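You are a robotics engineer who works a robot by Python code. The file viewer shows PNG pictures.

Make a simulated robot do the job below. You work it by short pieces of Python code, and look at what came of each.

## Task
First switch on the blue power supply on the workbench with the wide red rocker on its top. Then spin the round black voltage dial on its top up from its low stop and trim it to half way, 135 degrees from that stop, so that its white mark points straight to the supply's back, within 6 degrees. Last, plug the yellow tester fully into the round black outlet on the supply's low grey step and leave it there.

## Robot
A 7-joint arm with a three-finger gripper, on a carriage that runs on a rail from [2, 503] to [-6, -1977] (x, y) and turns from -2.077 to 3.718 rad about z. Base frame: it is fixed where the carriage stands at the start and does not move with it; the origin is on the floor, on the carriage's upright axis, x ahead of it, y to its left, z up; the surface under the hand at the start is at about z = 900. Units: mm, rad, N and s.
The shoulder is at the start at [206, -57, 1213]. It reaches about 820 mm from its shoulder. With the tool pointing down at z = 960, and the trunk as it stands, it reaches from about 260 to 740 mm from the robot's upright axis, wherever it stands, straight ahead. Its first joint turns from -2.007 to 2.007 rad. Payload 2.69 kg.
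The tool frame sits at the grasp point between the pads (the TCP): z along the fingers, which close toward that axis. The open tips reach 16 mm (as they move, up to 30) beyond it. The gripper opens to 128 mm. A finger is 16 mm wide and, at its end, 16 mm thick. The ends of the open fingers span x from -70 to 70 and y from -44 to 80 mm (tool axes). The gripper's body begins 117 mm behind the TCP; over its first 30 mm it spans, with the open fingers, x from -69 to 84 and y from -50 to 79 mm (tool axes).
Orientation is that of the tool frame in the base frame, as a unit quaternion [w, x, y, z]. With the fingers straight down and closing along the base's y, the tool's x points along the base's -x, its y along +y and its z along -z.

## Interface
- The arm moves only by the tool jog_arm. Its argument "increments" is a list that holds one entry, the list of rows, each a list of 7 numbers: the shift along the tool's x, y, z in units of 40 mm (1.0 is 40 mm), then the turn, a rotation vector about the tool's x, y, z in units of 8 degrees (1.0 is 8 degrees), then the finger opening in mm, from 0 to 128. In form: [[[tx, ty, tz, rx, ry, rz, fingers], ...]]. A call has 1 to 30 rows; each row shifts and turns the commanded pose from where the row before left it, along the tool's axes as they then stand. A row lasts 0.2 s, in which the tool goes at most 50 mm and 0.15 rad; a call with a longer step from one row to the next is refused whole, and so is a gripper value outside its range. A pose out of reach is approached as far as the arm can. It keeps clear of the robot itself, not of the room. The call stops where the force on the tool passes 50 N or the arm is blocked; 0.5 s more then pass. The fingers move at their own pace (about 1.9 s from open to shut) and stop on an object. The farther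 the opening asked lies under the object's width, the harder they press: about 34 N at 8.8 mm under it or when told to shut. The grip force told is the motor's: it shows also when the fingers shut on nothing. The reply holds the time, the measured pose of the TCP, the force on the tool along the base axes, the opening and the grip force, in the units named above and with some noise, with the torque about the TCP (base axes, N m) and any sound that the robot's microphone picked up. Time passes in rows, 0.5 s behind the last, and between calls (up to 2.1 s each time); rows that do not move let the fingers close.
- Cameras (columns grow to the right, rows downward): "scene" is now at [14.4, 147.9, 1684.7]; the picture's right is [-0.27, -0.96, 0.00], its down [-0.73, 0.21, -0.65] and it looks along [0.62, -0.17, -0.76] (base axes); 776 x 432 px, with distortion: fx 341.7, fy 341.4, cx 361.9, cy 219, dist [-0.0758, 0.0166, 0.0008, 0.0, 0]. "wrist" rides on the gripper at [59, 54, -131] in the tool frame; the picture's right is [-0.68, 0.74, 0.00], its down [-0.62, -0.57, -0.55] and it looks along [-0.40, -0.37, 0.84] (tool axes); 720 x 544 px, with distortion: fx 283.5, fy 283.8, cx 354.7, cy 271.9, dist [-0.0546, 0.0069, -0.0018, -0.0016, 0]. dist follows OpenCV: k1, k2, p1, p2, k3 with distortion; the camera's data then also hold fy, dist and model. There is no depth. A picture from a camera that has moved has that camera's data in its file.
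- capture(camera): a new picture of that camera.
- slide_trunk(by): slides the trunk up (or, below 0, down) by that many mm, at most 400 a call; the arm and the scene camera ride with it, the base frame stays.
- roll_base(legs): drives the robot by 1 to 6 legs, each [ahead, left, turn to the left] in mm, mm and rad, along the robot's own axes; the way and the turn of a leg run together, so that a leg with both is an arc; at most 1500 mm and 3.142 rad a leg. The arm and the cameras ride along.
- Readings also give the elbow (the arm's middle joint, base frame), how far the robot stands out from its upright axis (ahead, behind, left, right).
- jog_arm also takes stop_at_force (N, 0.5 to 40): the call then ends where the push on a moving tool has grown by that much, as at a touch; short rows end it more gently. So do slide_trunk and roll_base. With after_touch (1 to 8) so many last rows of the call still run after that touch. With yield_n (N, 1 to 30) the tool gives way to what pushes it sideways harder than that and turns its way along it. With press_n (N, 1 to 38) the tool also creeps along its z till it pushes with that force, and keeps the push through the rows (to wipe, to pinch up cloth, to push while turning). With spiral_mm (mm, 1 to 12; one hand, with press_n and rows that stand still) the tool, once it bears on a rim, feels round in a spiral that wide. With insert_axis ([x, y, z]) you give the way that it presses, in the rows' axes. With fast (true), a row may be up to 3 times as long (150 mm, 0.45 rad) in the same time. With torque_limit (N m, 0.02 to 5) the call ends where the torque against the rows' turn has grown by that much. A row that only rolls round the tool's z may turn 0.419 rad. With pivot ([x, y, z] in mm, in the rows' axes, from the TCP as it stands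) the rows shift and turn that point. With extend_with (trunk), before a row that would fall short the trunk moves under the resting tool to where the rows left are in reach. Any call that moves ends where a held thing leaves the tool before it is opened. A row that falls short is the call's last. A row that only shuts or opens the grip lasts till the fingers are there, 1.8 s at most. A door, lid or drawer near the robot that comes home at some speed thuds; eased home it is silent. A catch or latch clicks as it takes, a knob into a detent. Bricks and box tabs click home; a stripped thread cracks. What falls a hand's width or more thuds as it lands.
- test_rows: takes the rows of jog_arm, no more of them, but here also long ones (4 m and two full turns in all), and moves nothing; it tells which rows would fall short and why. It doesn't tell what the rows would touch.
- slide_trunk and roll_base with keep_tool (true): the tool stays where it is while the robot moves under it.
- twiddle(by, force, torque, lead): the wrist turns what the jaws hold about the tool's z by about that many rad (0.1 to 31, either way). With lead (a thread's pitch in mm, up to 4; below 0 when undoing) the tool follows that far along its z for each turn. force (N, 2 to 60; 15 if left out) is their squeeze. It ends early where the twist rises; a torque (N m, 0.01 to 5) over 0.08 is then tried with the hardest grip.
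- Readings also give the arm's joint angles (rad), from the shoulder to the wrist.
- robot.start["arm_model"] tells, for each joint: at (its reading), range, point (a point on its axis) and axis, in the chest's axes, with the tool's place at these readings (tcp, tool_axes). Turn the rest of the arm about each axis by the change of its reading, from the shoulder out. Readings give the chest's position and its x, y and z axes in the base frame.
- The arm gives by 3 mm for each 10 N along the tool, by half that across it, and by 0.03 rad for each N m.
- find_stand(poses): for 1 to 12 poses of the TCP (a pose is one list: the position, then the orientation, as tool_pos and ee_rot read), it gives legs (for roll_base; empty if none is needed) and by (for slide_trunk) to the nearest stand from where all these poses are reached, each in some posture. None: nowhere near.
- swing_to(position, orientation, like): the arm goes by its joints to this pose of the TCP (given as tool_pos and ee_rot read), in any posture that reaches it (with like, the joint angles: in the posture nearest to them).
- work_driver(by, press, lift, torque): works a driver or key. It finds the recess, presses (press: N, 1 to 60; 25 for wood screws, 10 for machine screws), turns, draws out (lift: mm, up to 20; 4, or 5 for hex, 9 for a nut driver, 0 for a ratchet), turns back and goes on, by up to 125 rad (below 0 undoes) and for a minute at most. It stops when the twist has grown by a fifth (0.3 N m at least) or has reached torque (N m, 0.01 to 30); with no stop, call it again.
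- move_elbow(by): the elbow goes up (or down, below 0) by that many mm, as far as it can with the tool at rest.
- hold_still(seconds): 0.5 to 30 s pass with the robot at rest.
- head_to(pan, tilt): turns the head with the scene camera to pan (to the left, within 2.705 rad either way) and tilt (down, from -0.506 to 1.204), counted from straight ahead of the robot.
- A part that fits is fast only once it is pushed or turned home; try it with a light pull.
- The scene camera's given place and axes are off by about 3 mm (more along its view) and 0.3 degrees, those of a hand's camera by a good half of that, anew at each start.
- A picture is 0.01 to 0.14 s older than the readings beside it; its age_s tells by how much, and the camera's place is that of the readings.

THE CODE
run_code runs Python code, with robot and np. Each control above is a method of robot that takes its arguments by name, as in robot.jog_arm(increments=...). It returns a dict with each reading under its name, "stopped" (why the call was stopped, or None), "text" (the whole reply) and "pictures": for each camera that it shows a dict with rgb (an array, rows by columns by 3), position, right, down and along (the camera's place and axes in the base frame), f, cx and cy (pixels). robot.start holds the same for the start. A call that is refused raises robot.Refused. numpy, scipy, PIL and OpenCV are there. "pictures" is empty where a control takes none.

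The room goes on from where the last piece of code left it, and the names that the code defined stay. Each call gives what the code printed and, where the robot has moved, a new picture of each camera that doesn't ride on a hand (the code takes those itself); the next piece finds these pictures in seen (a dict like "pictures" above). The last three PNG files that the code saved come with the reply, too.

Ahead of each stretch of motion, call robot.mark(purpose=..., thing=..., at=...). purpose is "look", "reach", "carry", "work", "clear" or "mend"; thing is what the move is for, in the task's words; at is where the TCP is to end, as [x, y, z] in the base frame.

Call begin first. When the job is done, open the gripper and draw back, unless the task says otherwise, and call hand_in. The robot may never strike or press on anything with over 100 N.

Request:
begin()

```text
The code runs in /workdir/runs/start0.
time: 0.0
tool_pos: [583.9, -98.8, 1190.3]
ee_rot: [0.0, 0.0, 1.0, 0.001]
contact_force: [0.8, -0.5, 0.1]
ft_torque: [0.0, 0.03, 0.01]
grip_width: 127.9
finger_force: 0.1
joint angles: [0.374, -0.264, 0.4, 1.377, -0.489, 1.632, -0.599]
elbow: [350.4, -74.5, 1484.1]
trunk travel left (down, up): [-850.0, 140.0]
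robot x, y, heading: [-2.6, 2.1, 0.0]
stands out: [663.0, 218.0, 713.0, 2187.0]
chest position: [-0.7, -0.8, 1232.7]
chest axes: [[1.0, 0.0, 0.0], [0.0, 1.0, 0.0], [0.0, 0.0, 1.0]]
head pan, tilt: [-0.274, 0.869]
at 0 s; pictures: scene
```

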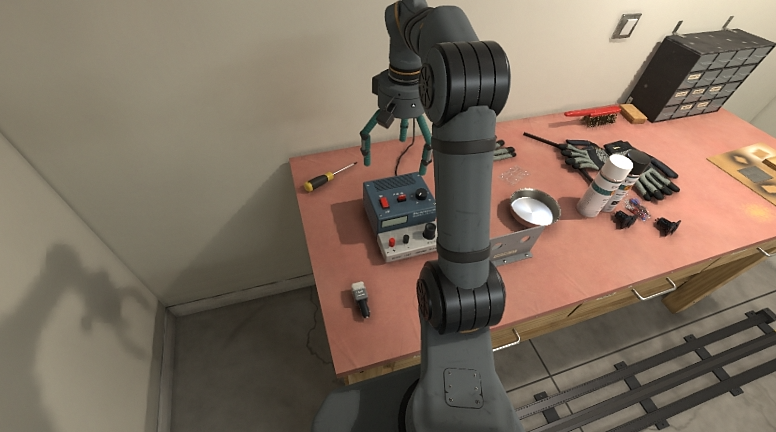

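```python
from PIL import Image
import json
print(robot.start.keys())
print(robot.start['arm_model'])
s=robot.capture(camera='scene'); w=robot.capture(camera='wrist')
print(w['text'])
S0=s['pictures']['scene']; W0=w['pictures']['wrist']
for p in (S0,W0): print({k:v for k,v in p.items() if k!='rgb'})
Image.fromarray(S0['rgb']).resize((1552,864),Image.LANCZOS).save('s.png')
Image.fromarray(W0['rgb']).resize((1440,1088),Image.LANCZOS).save('w.png')
```

```text
dict_keys(['stopped', 'text', 'time', 'tool_pos', 'ee_rot', 'contact_force', 'ft_torque', 'grip_width', 'finger_force', 'joint angles', 'elbow', 'trunk travel left (down, up)', 'robot x, y, heading', 'stands out', 'chest position', 'chest axes', 'head pan, tilt', 'pictures', 'arm_model'])
{'at': [0.37333, -0.2632, 0.39916, 1.37706, -0.48834, 1.63206, -0.59847], 'range': [[-1.95477, 1.95477], [-2.35619, 2.35619], [-0.31416, 2.70526], [0.03491, 2.56563], [-2.86234, 2.86234], [-2.86234, 2.86234], [-3.00197, 3.00197]], 'point': [[60.0, 0.0, -100.0], [206.2, -57.3, -20.0], [206.2, -57.3, 0.0], [349.3, -73.1, 251.0], [429.0, -81.9, 270.1], [583.2, -99.0, 237.8], [583.2, -98.9, 167.8]], 'axis': [[0.0, 0.0, -1.0], [0.0, 0.0, -1.0], [0.1099, 0.9939, 0.0], [0.1099, 0.9939, 0.0], [0.973, -0.1076, -0.204], [0.4884, 0.7154, -0.4997], [0.0003, 0.0004, -1.0]], 'slides': [False, False, False, False, False, False, False], 'tcp': [583.3, -98.8, -42.2], 'tool_axes': [[-1.0, 0.0005, -0.0003], [0.0005, 1.0, 0.0004], [0.0003, 0.0004, -1.0]]}
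taken
{'position': array([  14.4,  147.9, 1684.7]), 'right': array([-0.2698, -0.9629,  0.    ]), 'down': array([-0.735 ,  0.2059, -0.6461]), 'along': array([ 0.6221, -0.1743, -0.7633]), 'f': 341.7, 'cx': 361.9, 'cy': 219.0, 'fy': 341.4, 'dist': array([-0.0758,  0.0166,  0.0008,  0.    ,  0.    ]), 'model': 'radial', 'age_s': 0.032}
{'position': array([ 524.5,  -45.5, 1323.2]), 'right': array([ 0.6763,  0.7366, -0.    ]), 'down': array([ 0.6164, -0.5659,  0.5476]), 'along': array([ 0.4033, -0.3703, -0.8368]), 'f': 283.5, 'cx': 354.7, 'cy': 271.9, 'fy': 283.8, 'dist': array([-0.0546,  0.0069, -0.0018, -0.0016,  0.    ]), 'model': 'radial', 'age_s': 0.022}
at 0 s; pictures: s.png, w.png
```

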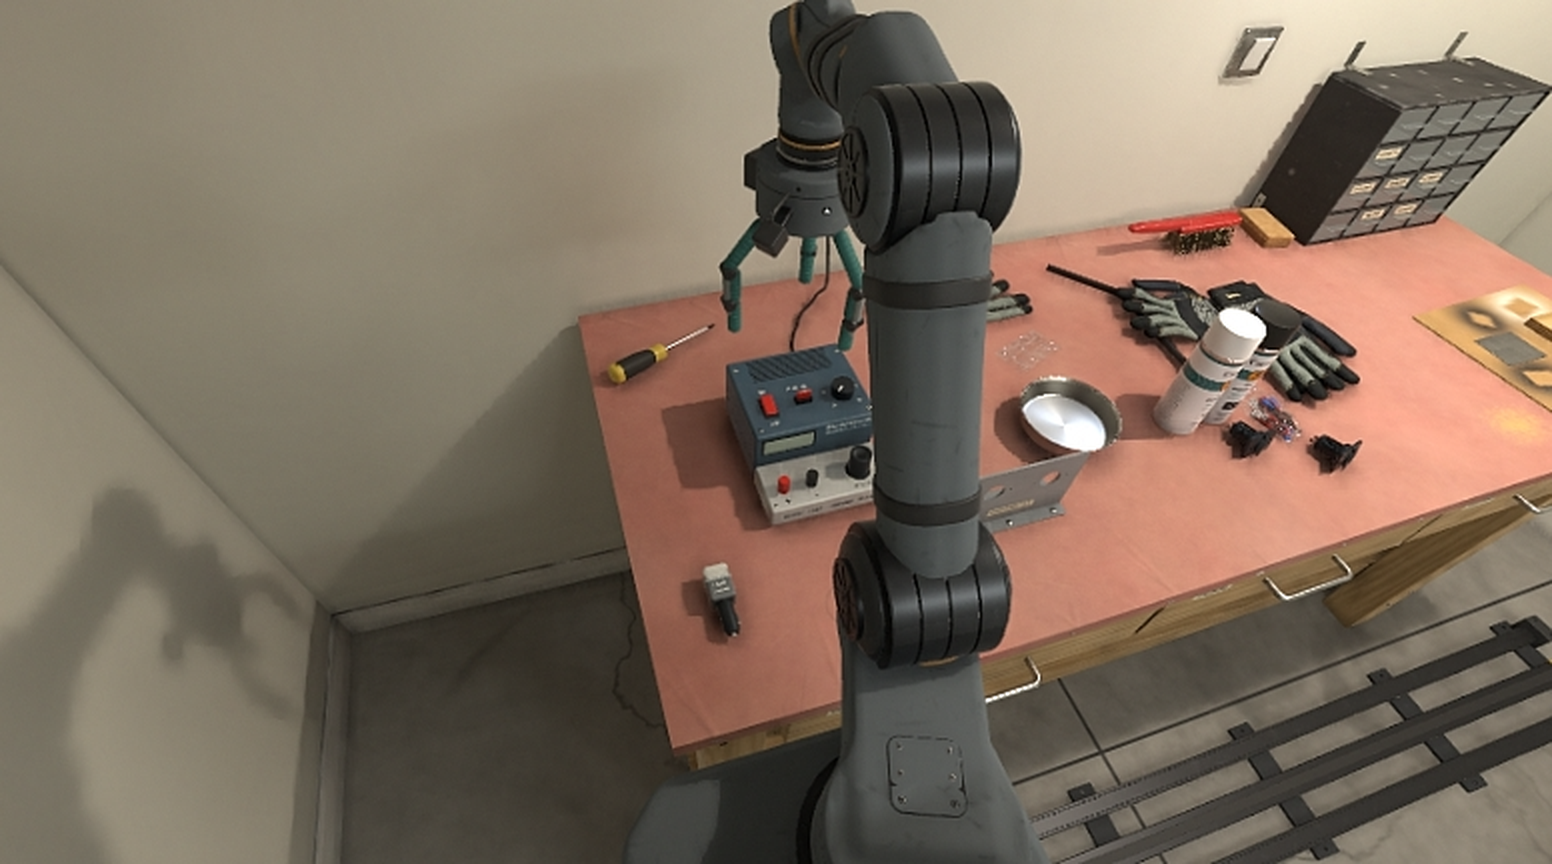

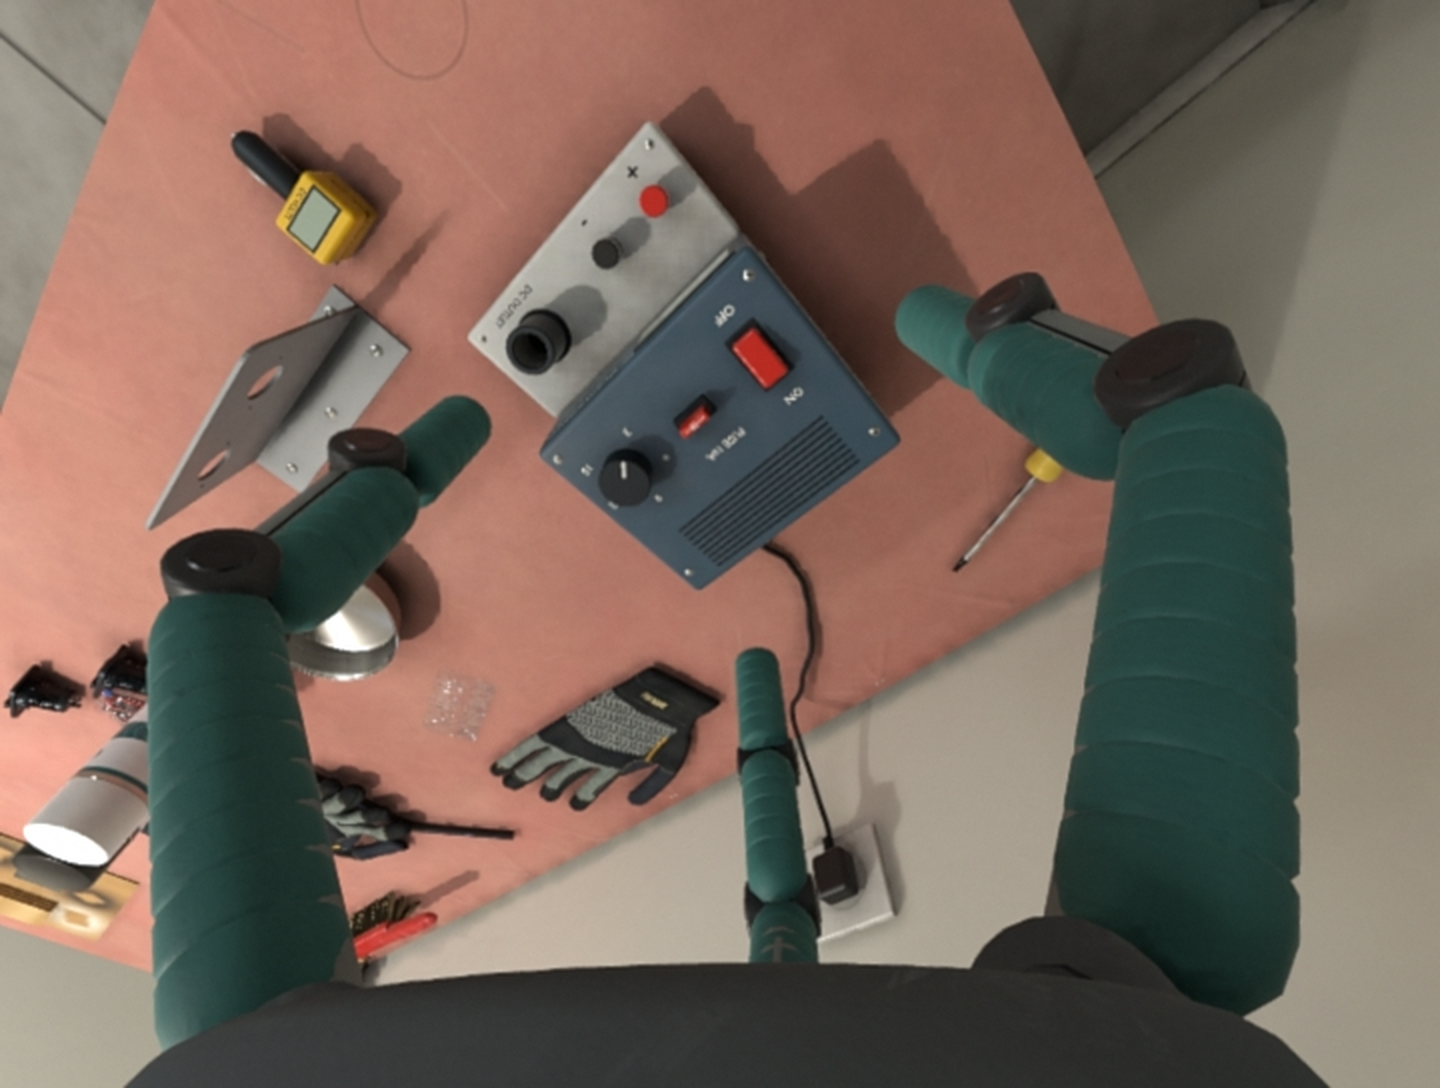

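```python
import cv2
from scipy.spatial.transform import Rotation as Rot
from PIL import ImageDraw
def K(p): return np.array([[p['f'],0,p['cx']],[0,p.get('fy',p['f']),p['cy']],[0,0,1.]])
def RC(p):
    R=np.array([p['right'],p['down'],p['along']],float).T
    u,s,vt=np.linalg.svd(R); return u@vt
def ray(p,uv):
    n=cv2.undistortPointsIter(np.array([[uv]],float),K(p),np.array(p['dist'],float),None,None,(3,50,1e-9))[0,0]
    d=RC(p)@np.array([n[0],n[1],1]); return np.array(p['position'],float),d/np.linalg.norm(d)
def atz(p,uv,z):
    o,d=ray(p,uv); return o+d*(z-o[2])/d[2]
def proj(p,X):
    X=np.atleast_2d(np.array(X,float)); c=(X-p['position'])@RC(p)
    return cv2.projectPoints(c,np.zeros(3),np.zeros(3),K(p),np.array(p['dist'],float))[0][:,0]
def tri(*obs):
    A=np.zeros((3,3));b=np.zeros(3);rs=[]
    for p,uv in obs:
        o,d=ray(p,uv);M=np.eye(3)-np.outer(d,d);A+=M;b+=M@o;rs.append((o,M))
    X=np.linalg.solve(A,b)
    return X,[round(float(np.linalg.norm(M@(X-o))),1) for o,M in rs]
def zoom(p,box,k,name,pts=None,grid=10,gam=1,lines=None):
    x0,y0,x1,y1=box
    a=p['rgb'][y0:y1,x0:x1]
    if gam!=1: a=(255*(a/255.)**gam).astype(np.uint8)
    im=Image.fromarray(a).resize(((x1-x0)*k,(y1-y0)*k),Image.BICUBIC)
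    d=ImageDraw.Draw(im)
    T=lambda u,v:((u-x0+.5)*k,(v-y0+.5)*k)
    if grid:
        for x in range(-(-x0//grid)*grid,x1,grid):
            X=T(x,0)[0]; d.line([(X,0),(X,8)],fill='yellow'); d.text((X+2,8),str(x),fill='yellow')
            for y in range(-(-y0//grid)*grid,y1,grid):
                Y=T(0,y)[1]; d.rectangle([X-.6,Y-.6,X+.6,Y+.6],fill='cyan')
        for y in range(-(-y0//grid)*grid,y1,grid):
            Y=T(0,y)[1]; d.line([(0,Y),(8,Y)],fill='yellow'); d.text((10,Y-4),str(y),fill='yellow')
    if pts is not None:
        for u,v in pts:
            X,Y=T(u,v); d.ellipse([X-2,Y-2,X+2,Y+2],fill='lime')
    if lines is not None:
        for L in lines: d.line([T(u,v) for u,v in L],fill='lime')
    im.save(name)
def avgcap(cam,n=6):
    ps=[robot.capture(camera=cam)['pictures'][cam] for i in range(n)]
    p=dict(ps[-1]); p['rgb']=np.mean([q['rgb'] for q in ps],0).round().astype(np.uint8)
    for k in ('position','right','down','along'): p[k]=np.mean([q[k] for q in ps],0)
    return p
S0=avgcap('scene');W0=avgcap('wrist')
zoom(S0,(350,160,450,270),10,'a.png')
zoom(W0,(225,50,460,305),5,'b.png')
zoom(W0,(100,45,215,150),10,'c.png')
print(robot.capture(camera='wrist'))
```

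```text
{'stopped': None, 'text': 'taken', 'taken': '', 'pictures': {'wrist': {'position': array([ 524.5,  -45.5, 1323.2]), 'right': array([ 0.6763,  0.7366, -0.    ]), 'down': array([ 0.6164, -0.5659,  0.5476]), 'along': array([ 0.4033, -0.3703, -0.8368]), 'f': 283.5, 'cx': 354.7, 'cy': 271.9, 'fy': 283.8, 'dist': array([-0.0546,  0.0069, -0.0018, -0.0016,  0.    ]), 'model': 'radial', 'age_s': 0.022, 'rgb': array([[[148, 144, 132],
        [147, 143, 131],
        [146, 142, 131],
        ...,
        [ 98,  93,  83],
        [ 99,  94,  84],
        [102,  96,  86]],

       [[147, 143, 132],
        [147, 143, 131],
        [148, 144, 133],
        ...,
        [101,  96,  86],
        [ 99,  94,  84],
        [103,  97,  87]],

       [[148, 144, 133],
        [148, 144, 132],
        [150, 145, 134],
        ...,
        [101,  96,  86],
        [101,  96,  86],
        [102,  97,  86]],

       ...,

       [[174, 167, 152],
        [172, 166, 151],
        [173, 167, 151],
        ...,
        [144, 138, 124],
        [145, 138, 124],
        [145, 139, 124]],

       [[172, 166, 151],
        [173, 167, 152],
        [173, 167, 151],
        ...,
        [144, 138, 124],
        [146, 139, 125],
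        [145, 138, 123]],

       [[172, 168, 151],
        [172, 168, 152],
        [172, 167, 151],
        ...,
        [143, 138, 123],
        [145, 139, 124],
        [145, 138, 122]]], shape=(544, 720, 3), dtype=uint8)}}}
at 0 s; pictures: a.png, b.png, c.png
```

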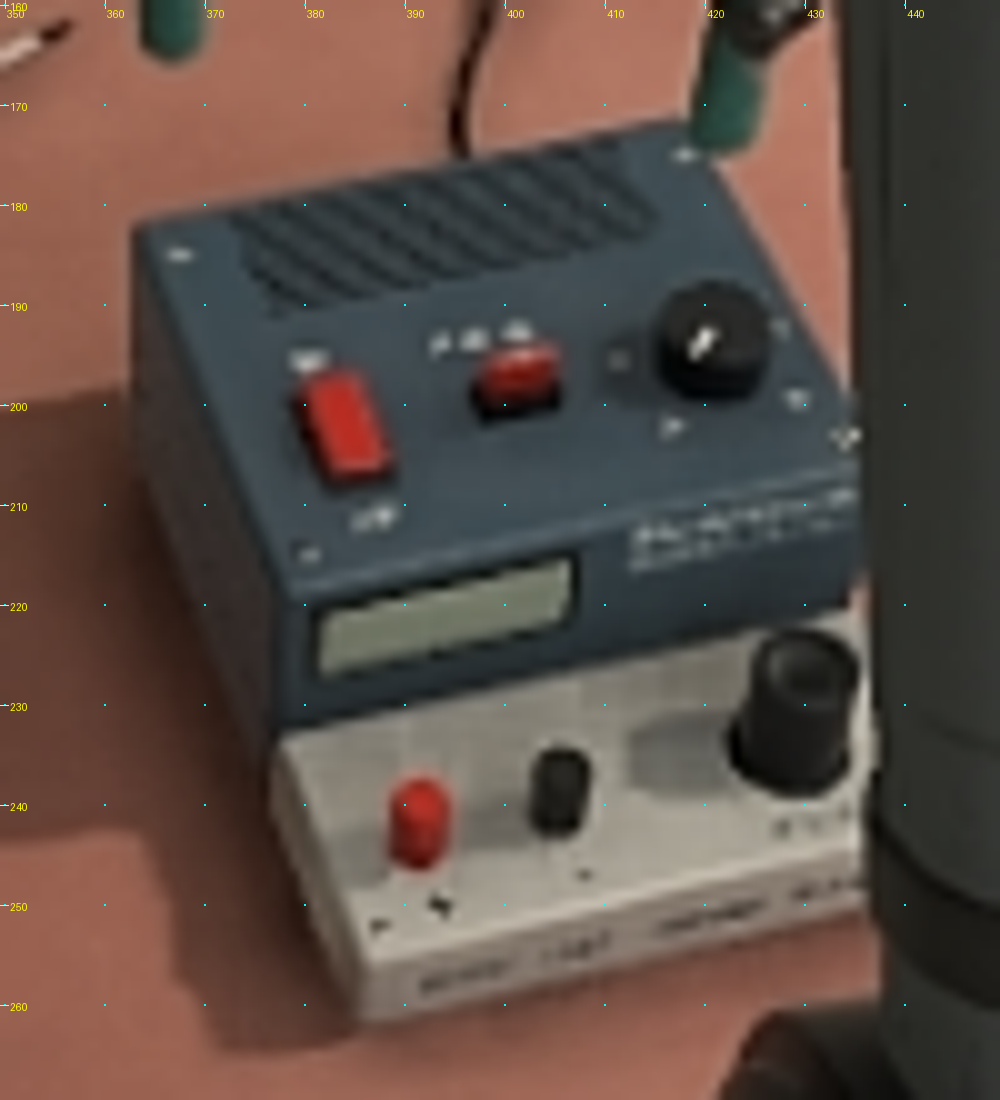

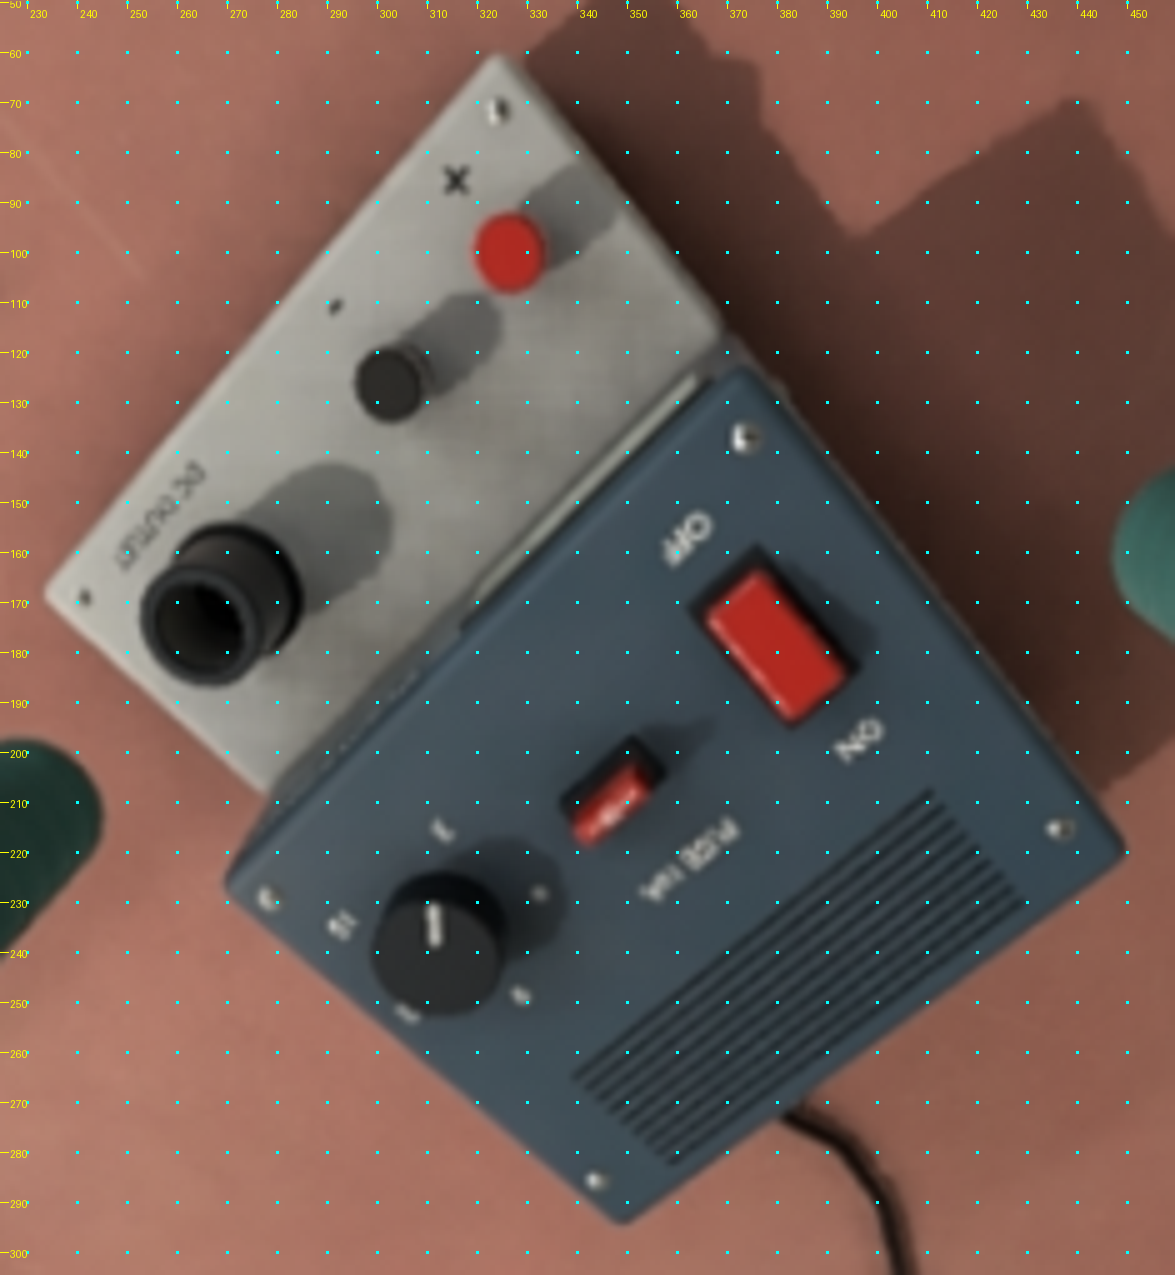

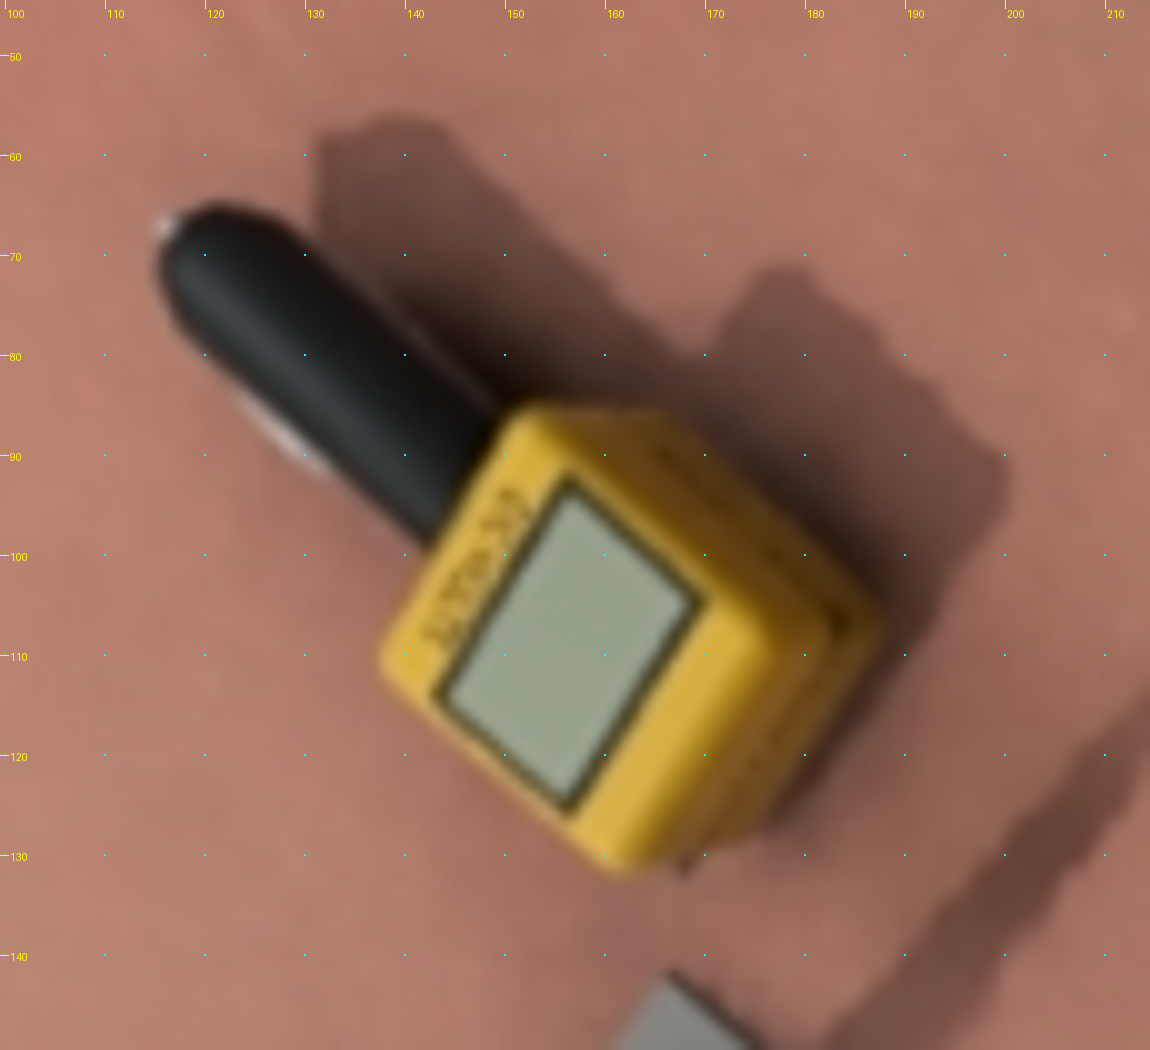

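```python
np.set_printoptions(precision=3,suppress=True)
pairs={'scr_BL':((367.5,185),(436.5,215.3)),'scr_BR':((418,175),(344,285.8)),'scr_FL':((380.5,215),(374,137)),'scr_FR':((434,203.2),(278.3,229.3)),
'plus':((393.6,250),(315.8,85.5)),'minus':((408,247),(291.5,110.7)),'gscr':((387.3,252),(324.3,71.5)),
'mark':((419.8,193.6),(311.4,234.6)),'dialc':((421,192.3),(311.9,241)),'outlet':((430,226.2),(264.7,174.6)),
'rockBL':((379.8,197.6),(393.8,185)),'rockBR':((385.7,196.4),(382.6,194.3)),'rockFL':((383,207.3),(376.3,163)),'rockFR':((388.8,206.3),(365.3,172.7)),
'redpost':((391.7,239.4),(326.3,100.3)),'3':((416.6,202),(313,215.6)),'15':((429.2,199.3),(293,234.4)),'6':((411.3,195.5),(332.5,228))}
P={}
for k,(a,b) in pairs.items():
    X,e=tri((S0,a),(W0,b));P[k]=X;print(k,X.round(1),e)
for z in (900,915,930,935):
    print(z,[atz(W0,u,z).round(1) for u in [(116,67),(152,85),(137,111),(161,132),(176,108)]])
print([atz(W0,u,900).round(1) for u in [(166,142),(205,174),(151,246)]])
```

```text
scr_BL [ 685.7  -58.4 1004.6] [1.7, 1.7]
scr_BR [ 681.9 -209.3 1010.5] [0.5, 0.5]
scr_FL [ 569.4  -59.  1003.6] [0.4, 0.4]
scr_FR [ 568.4 -211.3 1007. ] [0.7, 0.7]
plus [492.  -74.  943.9] [1.1, 1.1]
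minus [ 490.1 -113.5  945.2] [0.9, 0.9]
gscr [489.5 -56.5 944.9] [1.9, 1.9]
mark [ 596.1 -178.4 1025.9] [0.7, 0.7]
dialc [ 603.  -185.4 1022.5] [0.9, 0.9]
outlet [ 515.8 -181.8  980.1] [0.9, 0.9]
rockBL [ 618.9  -73.1 1016.2] [1.2, 1.2]
rockBR [ 618.   -88.9 1017.5] [0.6, 0.6]
rockFL [ 590.3  -73.2 1007.5] [1.0, 1.0]
rockFR [ 589.9  -89.  1007.3] [0.6, 0.6]
redpost [511.4 -73.9 965.7] [1.2, 1.2]
3 [ 585.1 -167.2 1007. ] [0.7, 0.7]
15 [ 585.  -203.7 1007.3] [0.2, 0.2]
6 [ 612.  -161.8 1007. ] [0.4, 0.4]
900 [array([ 298.9, -246. ,  900. ]), array([ 341.4, -230.9,  900. ]), array([ 341.4, -273.8,  900. ]), array([ 377.5, -274. ,  900. ]), array([ 377.2, -231.9,  900. ])]
915 [array([ 306.9, -238.9,  915. ]), array([ 347.9, -224.3,  915. ]), array([ 347.9, -265.7,  915. ]), array([ 382.8, -265.9,  915. ]), array([ 382.4, -225.3,  915. ])]
930 [array([ 314.9, -231.8,  930. ]), array([ 354.4, -217.7,  930. ]), array([ 354.4, -257.6,  930. ]), array([ 388. , -257.8,  930. ]), array([ 387.7, -218.7,  930. ])]
935 [array([ 317.6, -229.5,  935. ]), array([ 356.6, -215.5,  935. ]), array([ 356.6, -254.9,  935. ]), array([ 389.7, -255.1,  935. ]), array([ 389.4, -216.5,  935. ])]
[array([ 389. , -280.9,  900. ]), array([ 452., -279.,  900.]), array([ 452.2, -455.7,  900. ])]
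at 0 s; pictures: none, as the robot has not moved
```

```python
def q2R(q): return Rot.from_quat([q[1],q[2],q[3],q[0]]).as_matrix()
def R2q(R):
    x,y,z,w=Rot.from_matrix(R).as_quat(); return [float(w),float(x),float(y),float(z)]
Rz=lambda d:Rot.from_euler('z',d,degrees=True).as_matrix()
Ry=lambda d:Rot.from_euler('y',d,degrees=True).as_matrix()
Rx=lambda d:Rot.from_euler('x',d,degrees=True).as_matrix()
RD=np.diag([-1.,1,-1])
Rpick=Rz(-90)@RD
Rins=Ry(-90)@Rpick
print(Rpick,Rins)
for yaw in (-90,-75,-60,-45,-30,-15,0,15,30,45,60,90):
    r=robot.find_stand(poses=[[*(np.array([516,-182,z])-Rz(yaw)@[15,0,0]).tolist(),*R2q(Rz(yaw)@Rins)] for z in (995,1060)])
    print(yaw,r['text'])
```

```text
[[-0.  1.  0.]
 [ 1.  0.  0.]
 [ 0.  0. -1.]] [[-0.  0.  1.]
 [ 1.  0.  0.]
 [-0.  1. -0.]]
-90 legs: []
by: 0.0
-75 legs: []
by: 0.0
-60 legs: []
by: 0.0
-45 legs: []
by: 0.0
-30 legs: []
by: 0.0
-15 legs: []
by: 100.0
0 legs: []
by: 0.0
15 legs: []
by: 0.0
30 legs: []
by: 0.0
45 legs: []
by: 0.0
60 legs: []
by: -100.0
90 legs: [[-0.5, -150.0, 0.0]]
by: -100.0
at 0 s; pictures: scene
```

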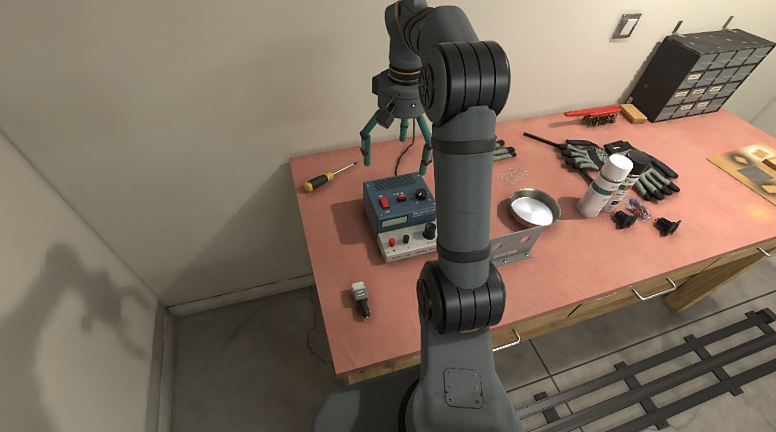

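```python
from scipy.optimize import least_squares
AM=robot.start['arm_model']; q0=np.array(AM['at']); rng=np.array(AM['range']); PT=np.array(AM['point']); AX=np.array(AM['axis']); AX/=np.linalg.norm(AX,axis=1)[:,None]
def fk(q,chest=(0,0,1232.7)):
    R=np.eye(3);t=np.array(chest,float);pts=[]
    for i in range(7):
        pts.append(R@PT[i]+t)
        Ri=cv2.Rodrigues(AX[i]*(q[i]-q0[i]))[0]
        t=t+R@(PT[i]-Ri@PT[i]);R=R@Ri
    return R@np.array(AM['tcp'])+t,R@np.array(AM['tool_axes']).T,np.array(pts)
def ik(p,R,qi,chest=(0,0,1232.7),w=1):
    def f(q):
        a,b,_=fk(q,chest); return np.r_[a-p,300*cv2.Rodrigues(b@R.T)[0].ravel(),w*(q-qi)]
    s=least_squares(f,np.clip(qi,rng[:,0]+1e-3,rng[:,1]-1e-3),bounds=(rng[:,0],rng[:,1]),max_nfev=60)
    return s.x,np.linalg.norm(s.fun[:6])
rs=np.random.RandomState(0)
for yaw in (-60,-45,-30,0,30):
    p=np.array([516,-182,995.])-Rz(yaw)@[15,0,0];R=Rz(yaw)@Rins
    print('yaw',yaw)
    for i in range(16):
        q,e=ik(p,R,rs.uniform(rng[:,0],rng[:,1]))
        if e<1:
            pts=fk(q)[2];print(q.round(2),'elb',pts[3].round(),'wr',pts[5].round())
qp,e=ik(np.array([368,-238,935.]),Rpick,q0+[0,0,0,0,0,0,1.5]);print(qp,e,fk(qp)[2])
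```

```text
yaw -60
[ 0.4  -1.09  1.5   2.12  2.28 -1.81  2.61] elb [ 428.  122. 1218.] wr [369.  74. 995.]
[ 0.49 -1.2   1.49  2.08 -1.96  1.8  -1.72] elb [ 417.  116. 1222.] wr [369.  74. 995.]
[-1.41  1.69  1.46  1.81  1.46 -2.04  2.35] elb [ 364.   75. 1231.] wr [369.  74. 995.]
[ 0.66 -1.4   1.47  1.99 -1.93  1.82 -1.84] elb [ 397.   99. 1227.] wr [369.  74. 995.]
[ 1.27 -1.98  1.48  1.57 -2.02  1.93 -2.28] elb [ 326.   38. 1224.] wr [369.  74. 995.]
[ 1.17 -1.9   1.47  1.65 -1.99  1.92 -2.22] elb [ 338.   46. 1227.] wr [369.  74. 995.]
[-0.71  0.86  1.53  2.19  1.94 -2.47  3.  ] elb [ 465.   59. 1210.] wr [369.  74. 995.]
yaw -45
[ 0.81 -1.6   1.52  2.17  2.19 -1.91  2.73] elb [ 372.   91. 1212.] wr [307.  27. 995.]
[-1.51  2.01  1.46  1.91  1.1  -2.24  2.44] elb [ 324.   18. 1230.] wr [307.  27. 995.]
[ 0.51 -1.26  1.6   2.3  -2.23  1.94 -1.45] elb [ 406.  119. 1188.] wr [307.  27. 995.]
[-1.95  2.33  1.47  1.66  1.02 -1.89  2.17] elb [ 271.   41. 1227.] wr [307.  27. 995.]
[0.46 1.95 2.71 2.32 1.01 1.84 2.25] elb [ 134. -129.  958.] wr [307.  27. 995.]
[ 0.32  2.16  2.63  2.36 -1.   -1.75  0.26] elb [ 123. -117.  965.] wr [307.  27. 995.]
[-0.05 -0.16  1.76  2.42  2.55 -2.86 -2.46] elb [ 486.   64. 1144.] wr [307.  27. 995.]
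[ 0.85 -1.63  1.51  2.15  2.19 -1.91  2.71] elb [ 368.   87. 1215.] wr [307.  27. 995.]
[-1.95  2.33  1.47  1.66  1.02 -1.89  2.17] elb [ 271.   41. 1227.] wr [307.  27. 995.]
[ 1.51 -2.17  1.46  1.79 -2.32  1.93 -2.1 ] elb [ 299.   20. 1230.] wr [307.  27. 995.]
[ 0.46 -1.2   1.62  2.31  2.18 -1.96  3.  ] elb [ 412.  121. 1184.] wr [307.  27. 995.]
yaw -30
[-1.61  2.36  1.46  1.87  2.15  2.18 -2.37] elb [ 266.  -40. 1231.] wr [261. -34. 995.]
[ 1.77 -2.24  1.46  1.95  1.75 -2.13  2.53] elb [ 286.  -21. 1229.] wr [261. -34. 995.]
[-1.29  2.16  1.47  2.02  0.57 -2.44  2.39] elb [ 291.  -70. 1226.] wr [261. -34. 995.]
[-1.37  2.21  1.47  1.98  0.55 -2.36  2.36] elb [ 285.  -61. 1228.] wr [261. -34. 995.]
[0.95 1.49 2.71 2.32 1.25 1.48 2.39] elb [  84. -186.  958.] wr [261. -34. 995.]
[-1.56  2.32  1.46  1.89  2.11  2.21 -2.41] elb [ 270.  -44. 1230.] wr [261. -34. 995.]
[0.95 1.49 2.71 2.32 1.25 1.48 2.39] elb [  84. -186.  958.] wr [261. -34. 995.]
[-1.47  2.27  1.46  1.93  0.54 -2.28  2.33] elb [ 277.  -51. 1230.] wr [261. -34. 995.]
[ 0.54 -1.15  1.8   2.44 -2.81  2.56 -1.55] elb [ 417.   75. 1133.] wr [261. -34. 995.]
[ 1.76 -2.24  1.46  1.96 -2.85  2.13 -2.07] elb [ 287.  -20. 1229.] wr [261. -34. 995.]
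[ 0.55 -1.16  1.8   2.43  2.38 -2.54 -2.64] elb [ 416.   76. 1134.] wr [261. -34. 995.]
[-0.04 -2.36  2.37  2.46  1.17 -0.29 -2.59] elb [  88.  126. 1003.] wr [261. -34. 995.]
yaw 0
[-1.04  2.36  1.47  1.66 -0.71 -1.91  2.2 ] elb [ 212. -145. 1228.] wr [ 221. -182.  995.]
[ 0.54 -2.36  2.56  2.4  -2.1   1.58 -0.22] elb [163.  45. 974.] wr [ 221. -182.  995.]
[ 1.95 -1.79  1.49  2.09  1.85  2.66 -2.76] elb [ 286. -193. 1221.] wr [ 221. -182.  995.]
[0.5  0.85 1.71 2.39 0.93 2.18 3.  ] elb [ 258. -349. 1158.] wr [ 221. -182.  995.]
[ 1.95 -1.79  1.49  2.09  1.85  2.66 -2.76] elb [ 286. -193. 1221.] wr [ 221. -182.  995.]
[ 0.54 -2.36  2.56  2.4  -2.1   1.58 -0.22] elb [163.  45. 974.] wr [ 221. -182.  995.]
[-1.04  2.36  1.47  1.66 -0.71 -1.91  2.2 ] elb [ 212. -145. 1228.] wr [ 221. -182.  995.]
[ 1.95 -1.79  1.49  2.09  0.93 -2.66  2.61] elb [ 286. -193. 1221.] wr [ 221. -182.  995.]
yaw 30
[ 0.38  0.99  1.46  1.89 -1.32 -1.82  1.95] elb [ 263. -342. 1230.] wr [ 261. -329.  995.]
[ 0.2   1.21  1.46  1.78  0.61  1.86 -2.25] elb [ 259. -318. 1230.] wr [ 260. -329.  995.]
[-0.26  1.7   1.51  1.42 -1.28 -2.03  2.45] elb [ 250. -246. 1215.] wr [ 260. -329.  995.]
[ 0.66  0.6   1.47  2.01 -1.2  -1.82  1.81] elb [ 274. -371. 1227.] wr [ 261. -329.  995.]
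[ 1.    0.04  1.48  2.07 -0.95 -1.91  1.78] elb [ 291. -382. 1223.] wr [ 261. -330.  995.]
[-0.92  2.27  1.98  0.13 -0.89 -2.3  -2.86] elb [ 211. -117. 1085.] wr [ 260. -329.  995.]
[ 0.69  0.55  1.47  2.02 -1.18 -1.82  1.8 ] elb [ 276. -373. 1226.] wr [ 261. -329.  995.]
[-0.11  1.55  1.48  1.55  0.53  1.97 -2.12] elb [ 253. -269. 1223.] wr [ 260. -329.  995.]
[-0.9   2.25  2.03  0.03 -0.86 -2.32 -2.8 ] elb [ 211. -113. 1074.] wr [ 260. -329.  995.]
[ 1.95 -1.34  1.46  1.71  1.38  1.93 -2.22] elb [ 237. -313. 1229.] wr [ 260. -329.  995.]
[ 1.94 -1.32  1.46  1.72  1.37  1.93 -2.23] elb [ 239. -314. 1229.] wr [ 260. -329.  995.]
[-0.9   2.25  2.03  0.03 -0.86 -2.32 -2.8 ] elb [ 211. -113. 1074.] wr [ 260. -329.  995.]
[-0.89  2.24  1.8   0.55  0.56  2.24 -1.6 ] elb [ 219. -144. 1134.] wr [ 260. -329.  995.]
[ 0.783 -0.209  0.614  2.506 -0.011  0.025  0.996] 0.06207000829712846 [[  60.       0.    1132.7  ]
 [ 171.26  -110.81  1212.7  ]
 [ 171.26  -110.81  1232.7  ]
 [ 334.341 -216.163 1447.255]
 [ 365.162 -236.063 1373.442]
 [ 368.059 -238.005 1215.008]
 [ 368.026 -237.942 1145.008]]
at 0 s; pictures: none, as the robot has not moved
```

```python
last=robot.start
def pose(r=None):
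    r=r or last; return np.array(r['tool_pos'],float),q2R(r['ee_rot'])
def rows_from(p,R,way):
    rows=[]
    for p1,R1,g in way:
        rows.append([*(R.T@(np.array(p1)-p)/40),*(np.degrees(Rot.from_matrix(R.T@R1).as_rotvec())/8),g]); p,R=np.array(p1,float),R1
    return [[float(v) for v in r] for r in rows]
def ease(t): return 0.5*t+0.5*(3*t*t-2*t**3)
def line(p,R,p1,R1,g,n=None,v=35,w=0.11):
    p1=np.array(p1,float);rv=Rot.from_matrix(R1@R.T).as_rotvec()
    if n is None: n=max(1,int(np.ceil(max(np.linalg.norm(p1-p)/v,np.linalg.norm(rv)/w))))
    return [(p+(p1-p)*ease(i/n),Rot.from_rotvec(rv*ease(i/n)).as_matrix()@R,g) for i in range(1,n+1)]
CMD=[np.array([583.5,-98.8,1190.4]),RD.copy()]
def run(way,**kw):
    global last
    rows=rows_from(*CMD,way)
    last=robot.jog_arm(increments=[rows],**kw);print(last['text'])
    if last['stopped']: CMD[:]=pose(); print('STOPPED',last['stopped'])
    else: CMD[:]=np.array(way[-1][0],float),way[-1][1]
    p,R=pose();print('err',(p-CMD[0]).round(1),np.degrees(Rot.from_matrix(R@CMD[1].T).as_rotvec()).round(2))
    return last
def test(way,start=None):
    r=robot.test_rows(increments=[rows_from(*(start or CMD),way)]);print(r['text']);return r
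R1=Rz(60)@RD
way=line(*CMD,[621,-85.6,1068],R1,0,n=11)
test(way+[([621,-85.6,1030],R1,0),([603,-185,1075],R1,46),([603,-185,1038],R1,46),([603,-185,1038],Rz(-135)@R1,46)])
```

```text
every row is in reach
at 0 s; pictures: scene
```

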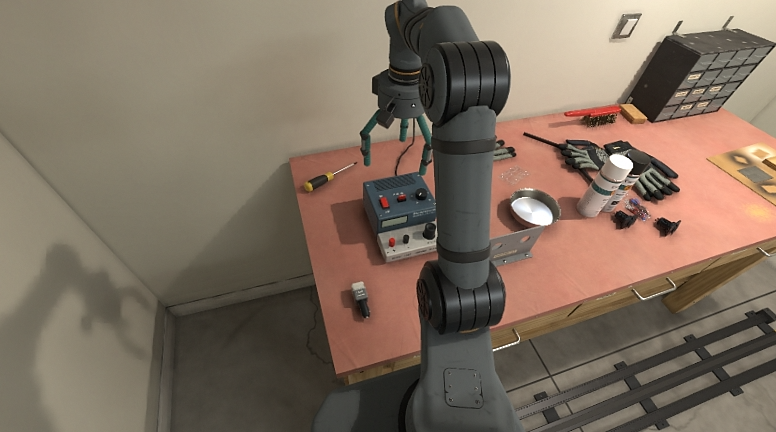

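```python
robot.mark(purpose='reach',thing='wide red rocker',at=[621,-85.6,1045])
run(way)
S1=avgcap('scene');W1=avgcap('wrist');T1=pose()
Image.fromarray(W1['rgb']).resize((1440,1088),Image.LANCZOS).save('w.png')
zoom(S1,(345,140,445,240),10,'a.png')
```

```text
time: 2.7
tool_pos: [622.4, -86.5, 1068.8]
ee_rot: [-0.002, -0.5, 0.866, 0.0]
contact_force: [0.1, -0.6, -0.3]
ft_torque: [0.01, -0.03, 0.02]
grip_width: 2.4
finger_force: 33.6
joint angles: [0.45, -0.41, 0.66, 1.454, -0.337, 1.213, -1.421]
elbow: [404.6, -77.6, 1440.6]
joints allow a turn about the tool's z of: [4.712, -1.571]
trunk travel left (down, up): [-850.0, 140.0]
robot x, y, heading: [-2.6, 2.1, 0.0]
stands out: [690.0, 219.0, 713.0, 2187.0]
chest position: [-0.6, -0.8, 1232.7]
chest axes: [[1.0, 0.0, -0.0001], [0.0, 1.0, 0.0], [0.0001, 0.0, 1.0]]
head pan, tilt: [-0.274, 0.869]
err [ 1.4 -0.9  0.8] [-0.11  0.2   0.  ]
at 3 s; pictures: scene, w.png, a.png
```

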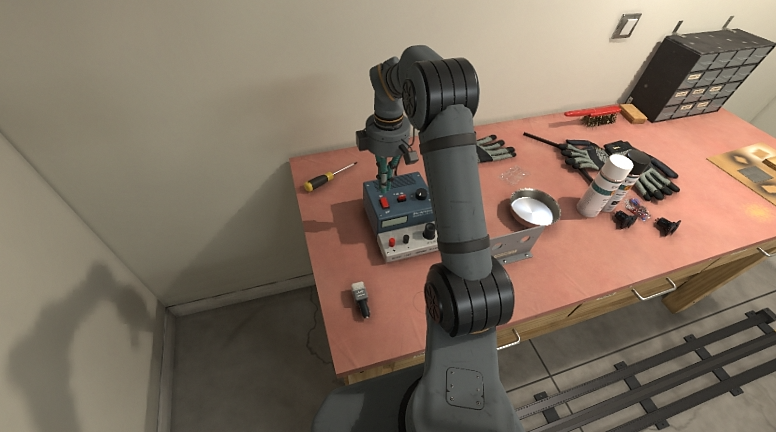

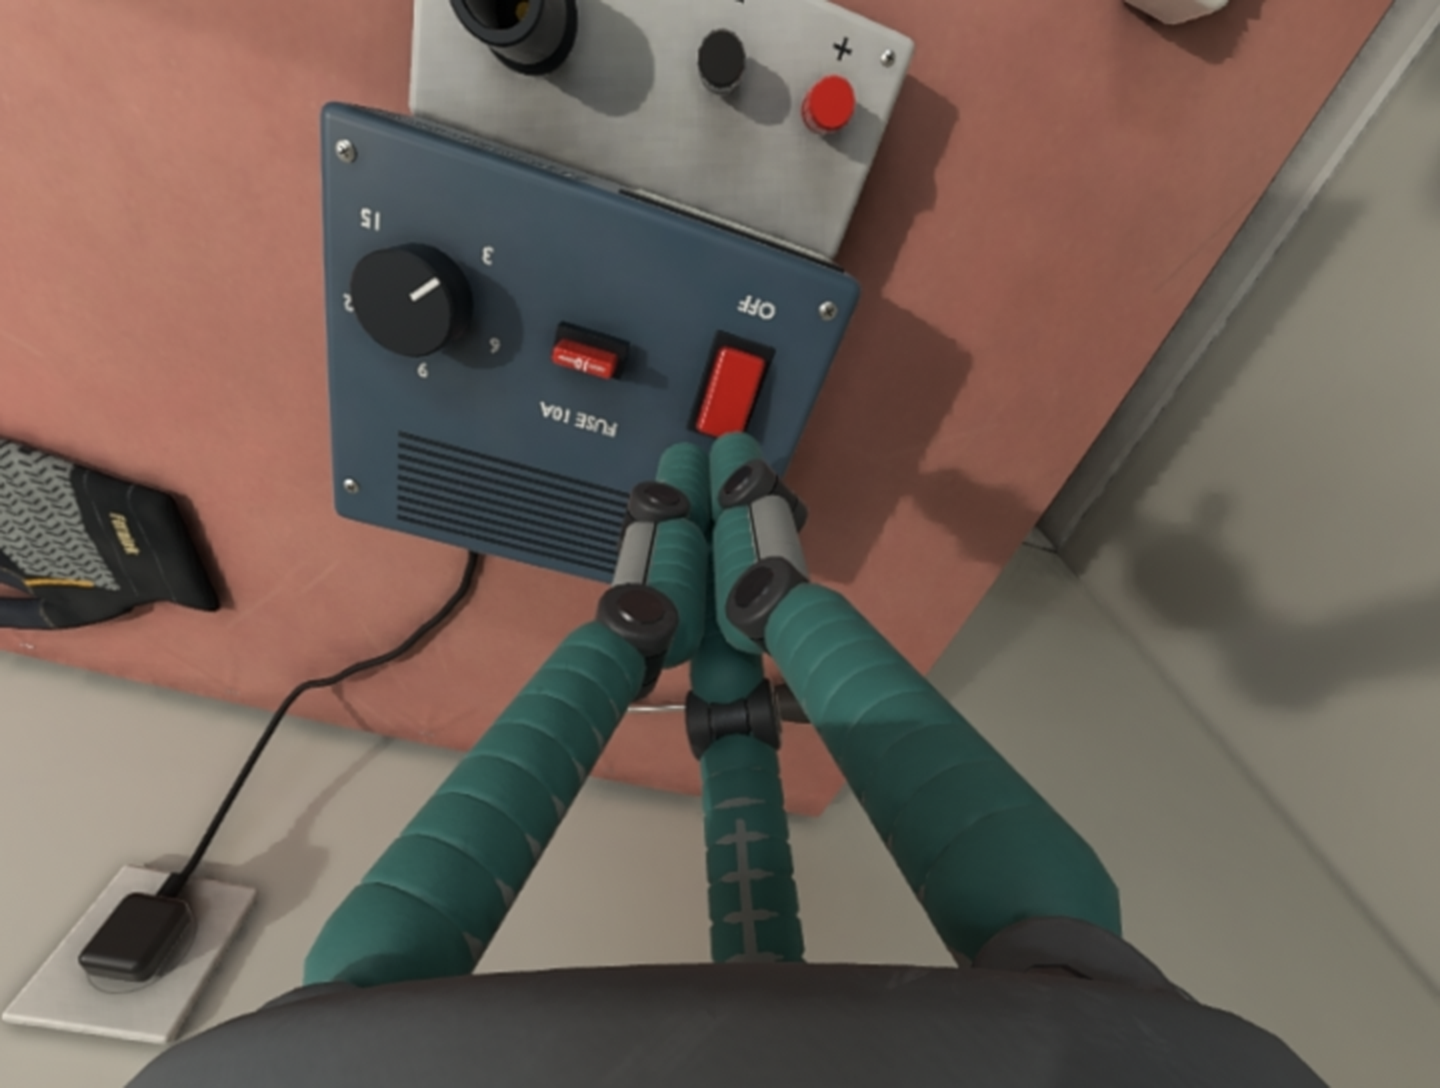

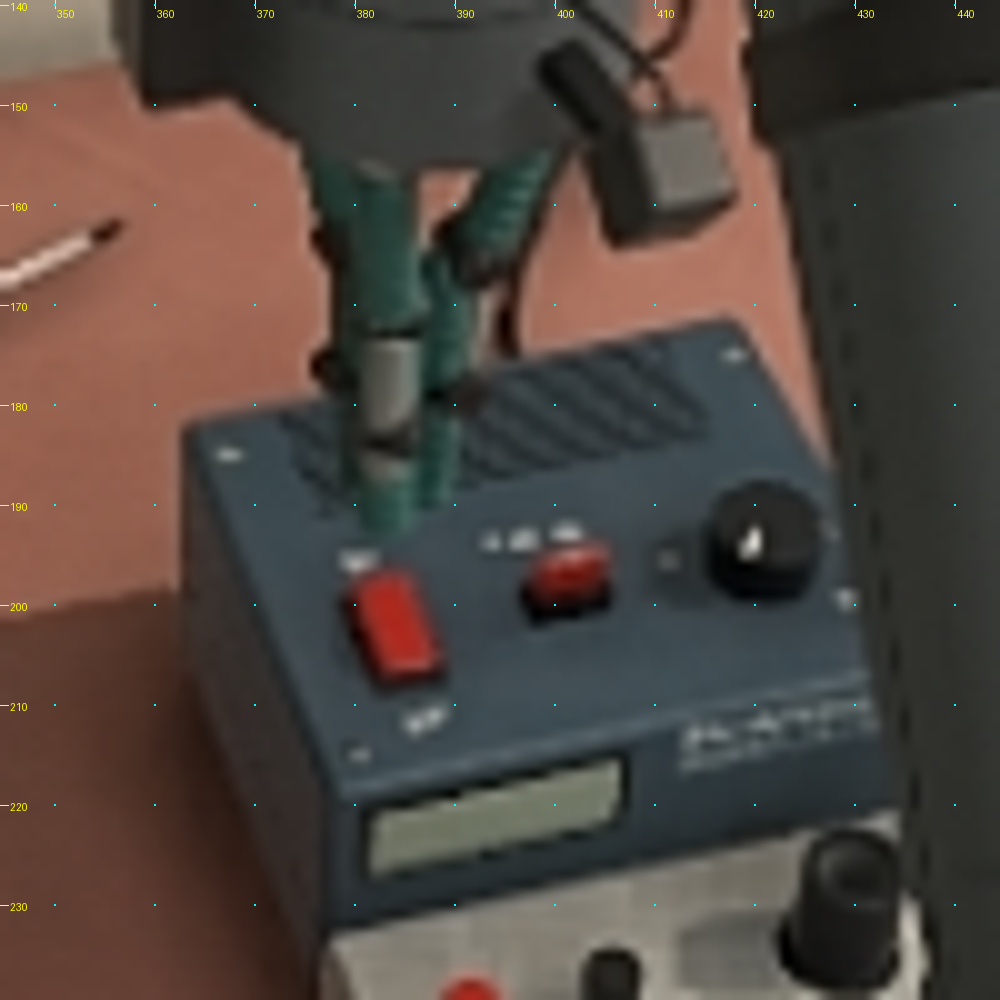

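```python
zoom(W1,(155,45,300,255),6,'a.png')
zoom(W1,(320,135,440,255),9,'b.png')
print(tri((S1,(383.2,191)),(W1,(367.5,228))),T1[0])
w1={'scr_BR':(175,242.7),'scr_FL':(413.5,155),'scr_FR':(172.5,75),'plus':(421,24),'gscr':(443.5,28),'mark':(212,144.7),'3':(243.5,127.5),'15':(185,109),'6':(247,172.5),'redpost':(415,50.5)}
for k,u in w1.items():
    print(k,tri((W0,pairs[k][1]),(W1,u)),tri((S0,pairs[k][0]),(W0,pairs[k][1]),(W1,u)))
```

```text
(array([ 612.511,  -79.638, 1044.327]), [2.0, 2.0]) [ 622.4  -86.5 1068.8]
scr_BR (array([ 688.236, -216.62 ,  998.241]), [0.2, 0.2]) (array([ 681.005, -209.563, 1010.696]), [1.0, 0.8, 1.5])
scr_FL (array([570.453, -59.687, 995.438]), [0.0, 0.0]) (array([ 570.087,  -59.875, 1001.612]), [1.2, 0.7, 1.3])
scr_FR (array([ 572.125, -226.105,  980.241]), [0.1, 0.1]) (array([ 568.733, -211.624, 1006.657]), [0.8, 0.6, 0.4])
plus (array([490.917, -75.779, 934.006]), [0.1, 0.1]) (array([492.54 , -75.128, 941.895]), [1.9, 1.0, 1.6])
gscr (array([487.704, -58.748, 932.876]), [0.1, 0.1]) (array([489.952, -58.037, 942.305]), [3.2, 1.3, 2.5])
mark (array([ 598.102, -182.83 , 1017.786]), [0.1, 0.1]) (array([ 595.955, -178.716, 1026.025]), [1.1, 0.3, 0.8])
3 (array([ 587.249, -172.039,  996.726]), [0.2, 0.2]) (array([ 585.402, -167.955, 1006.584]), [1.2, 0.3, 1.0])
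15 (array([ 588.589, -213.145,  989.141]), [0.1, 0.1]) (array([ 585.004, -203.837, 1007.393]), [0.4, 0.1, 0.3])
6 (array([ 614.624, -165.632,  998.958]), [0.5, 0.5]) (array([ 612.473, -162.738, 1006.29 ]), [1.0, 0.3, 1.1])
redpost (array([510.379, -76.171, 953.761]), [0.2, 0.2]) (array([511.872, -75.373, 963.431]), [2.4, 0.9, 2.2])
at 3 s; pictures: a.png, b.png
```

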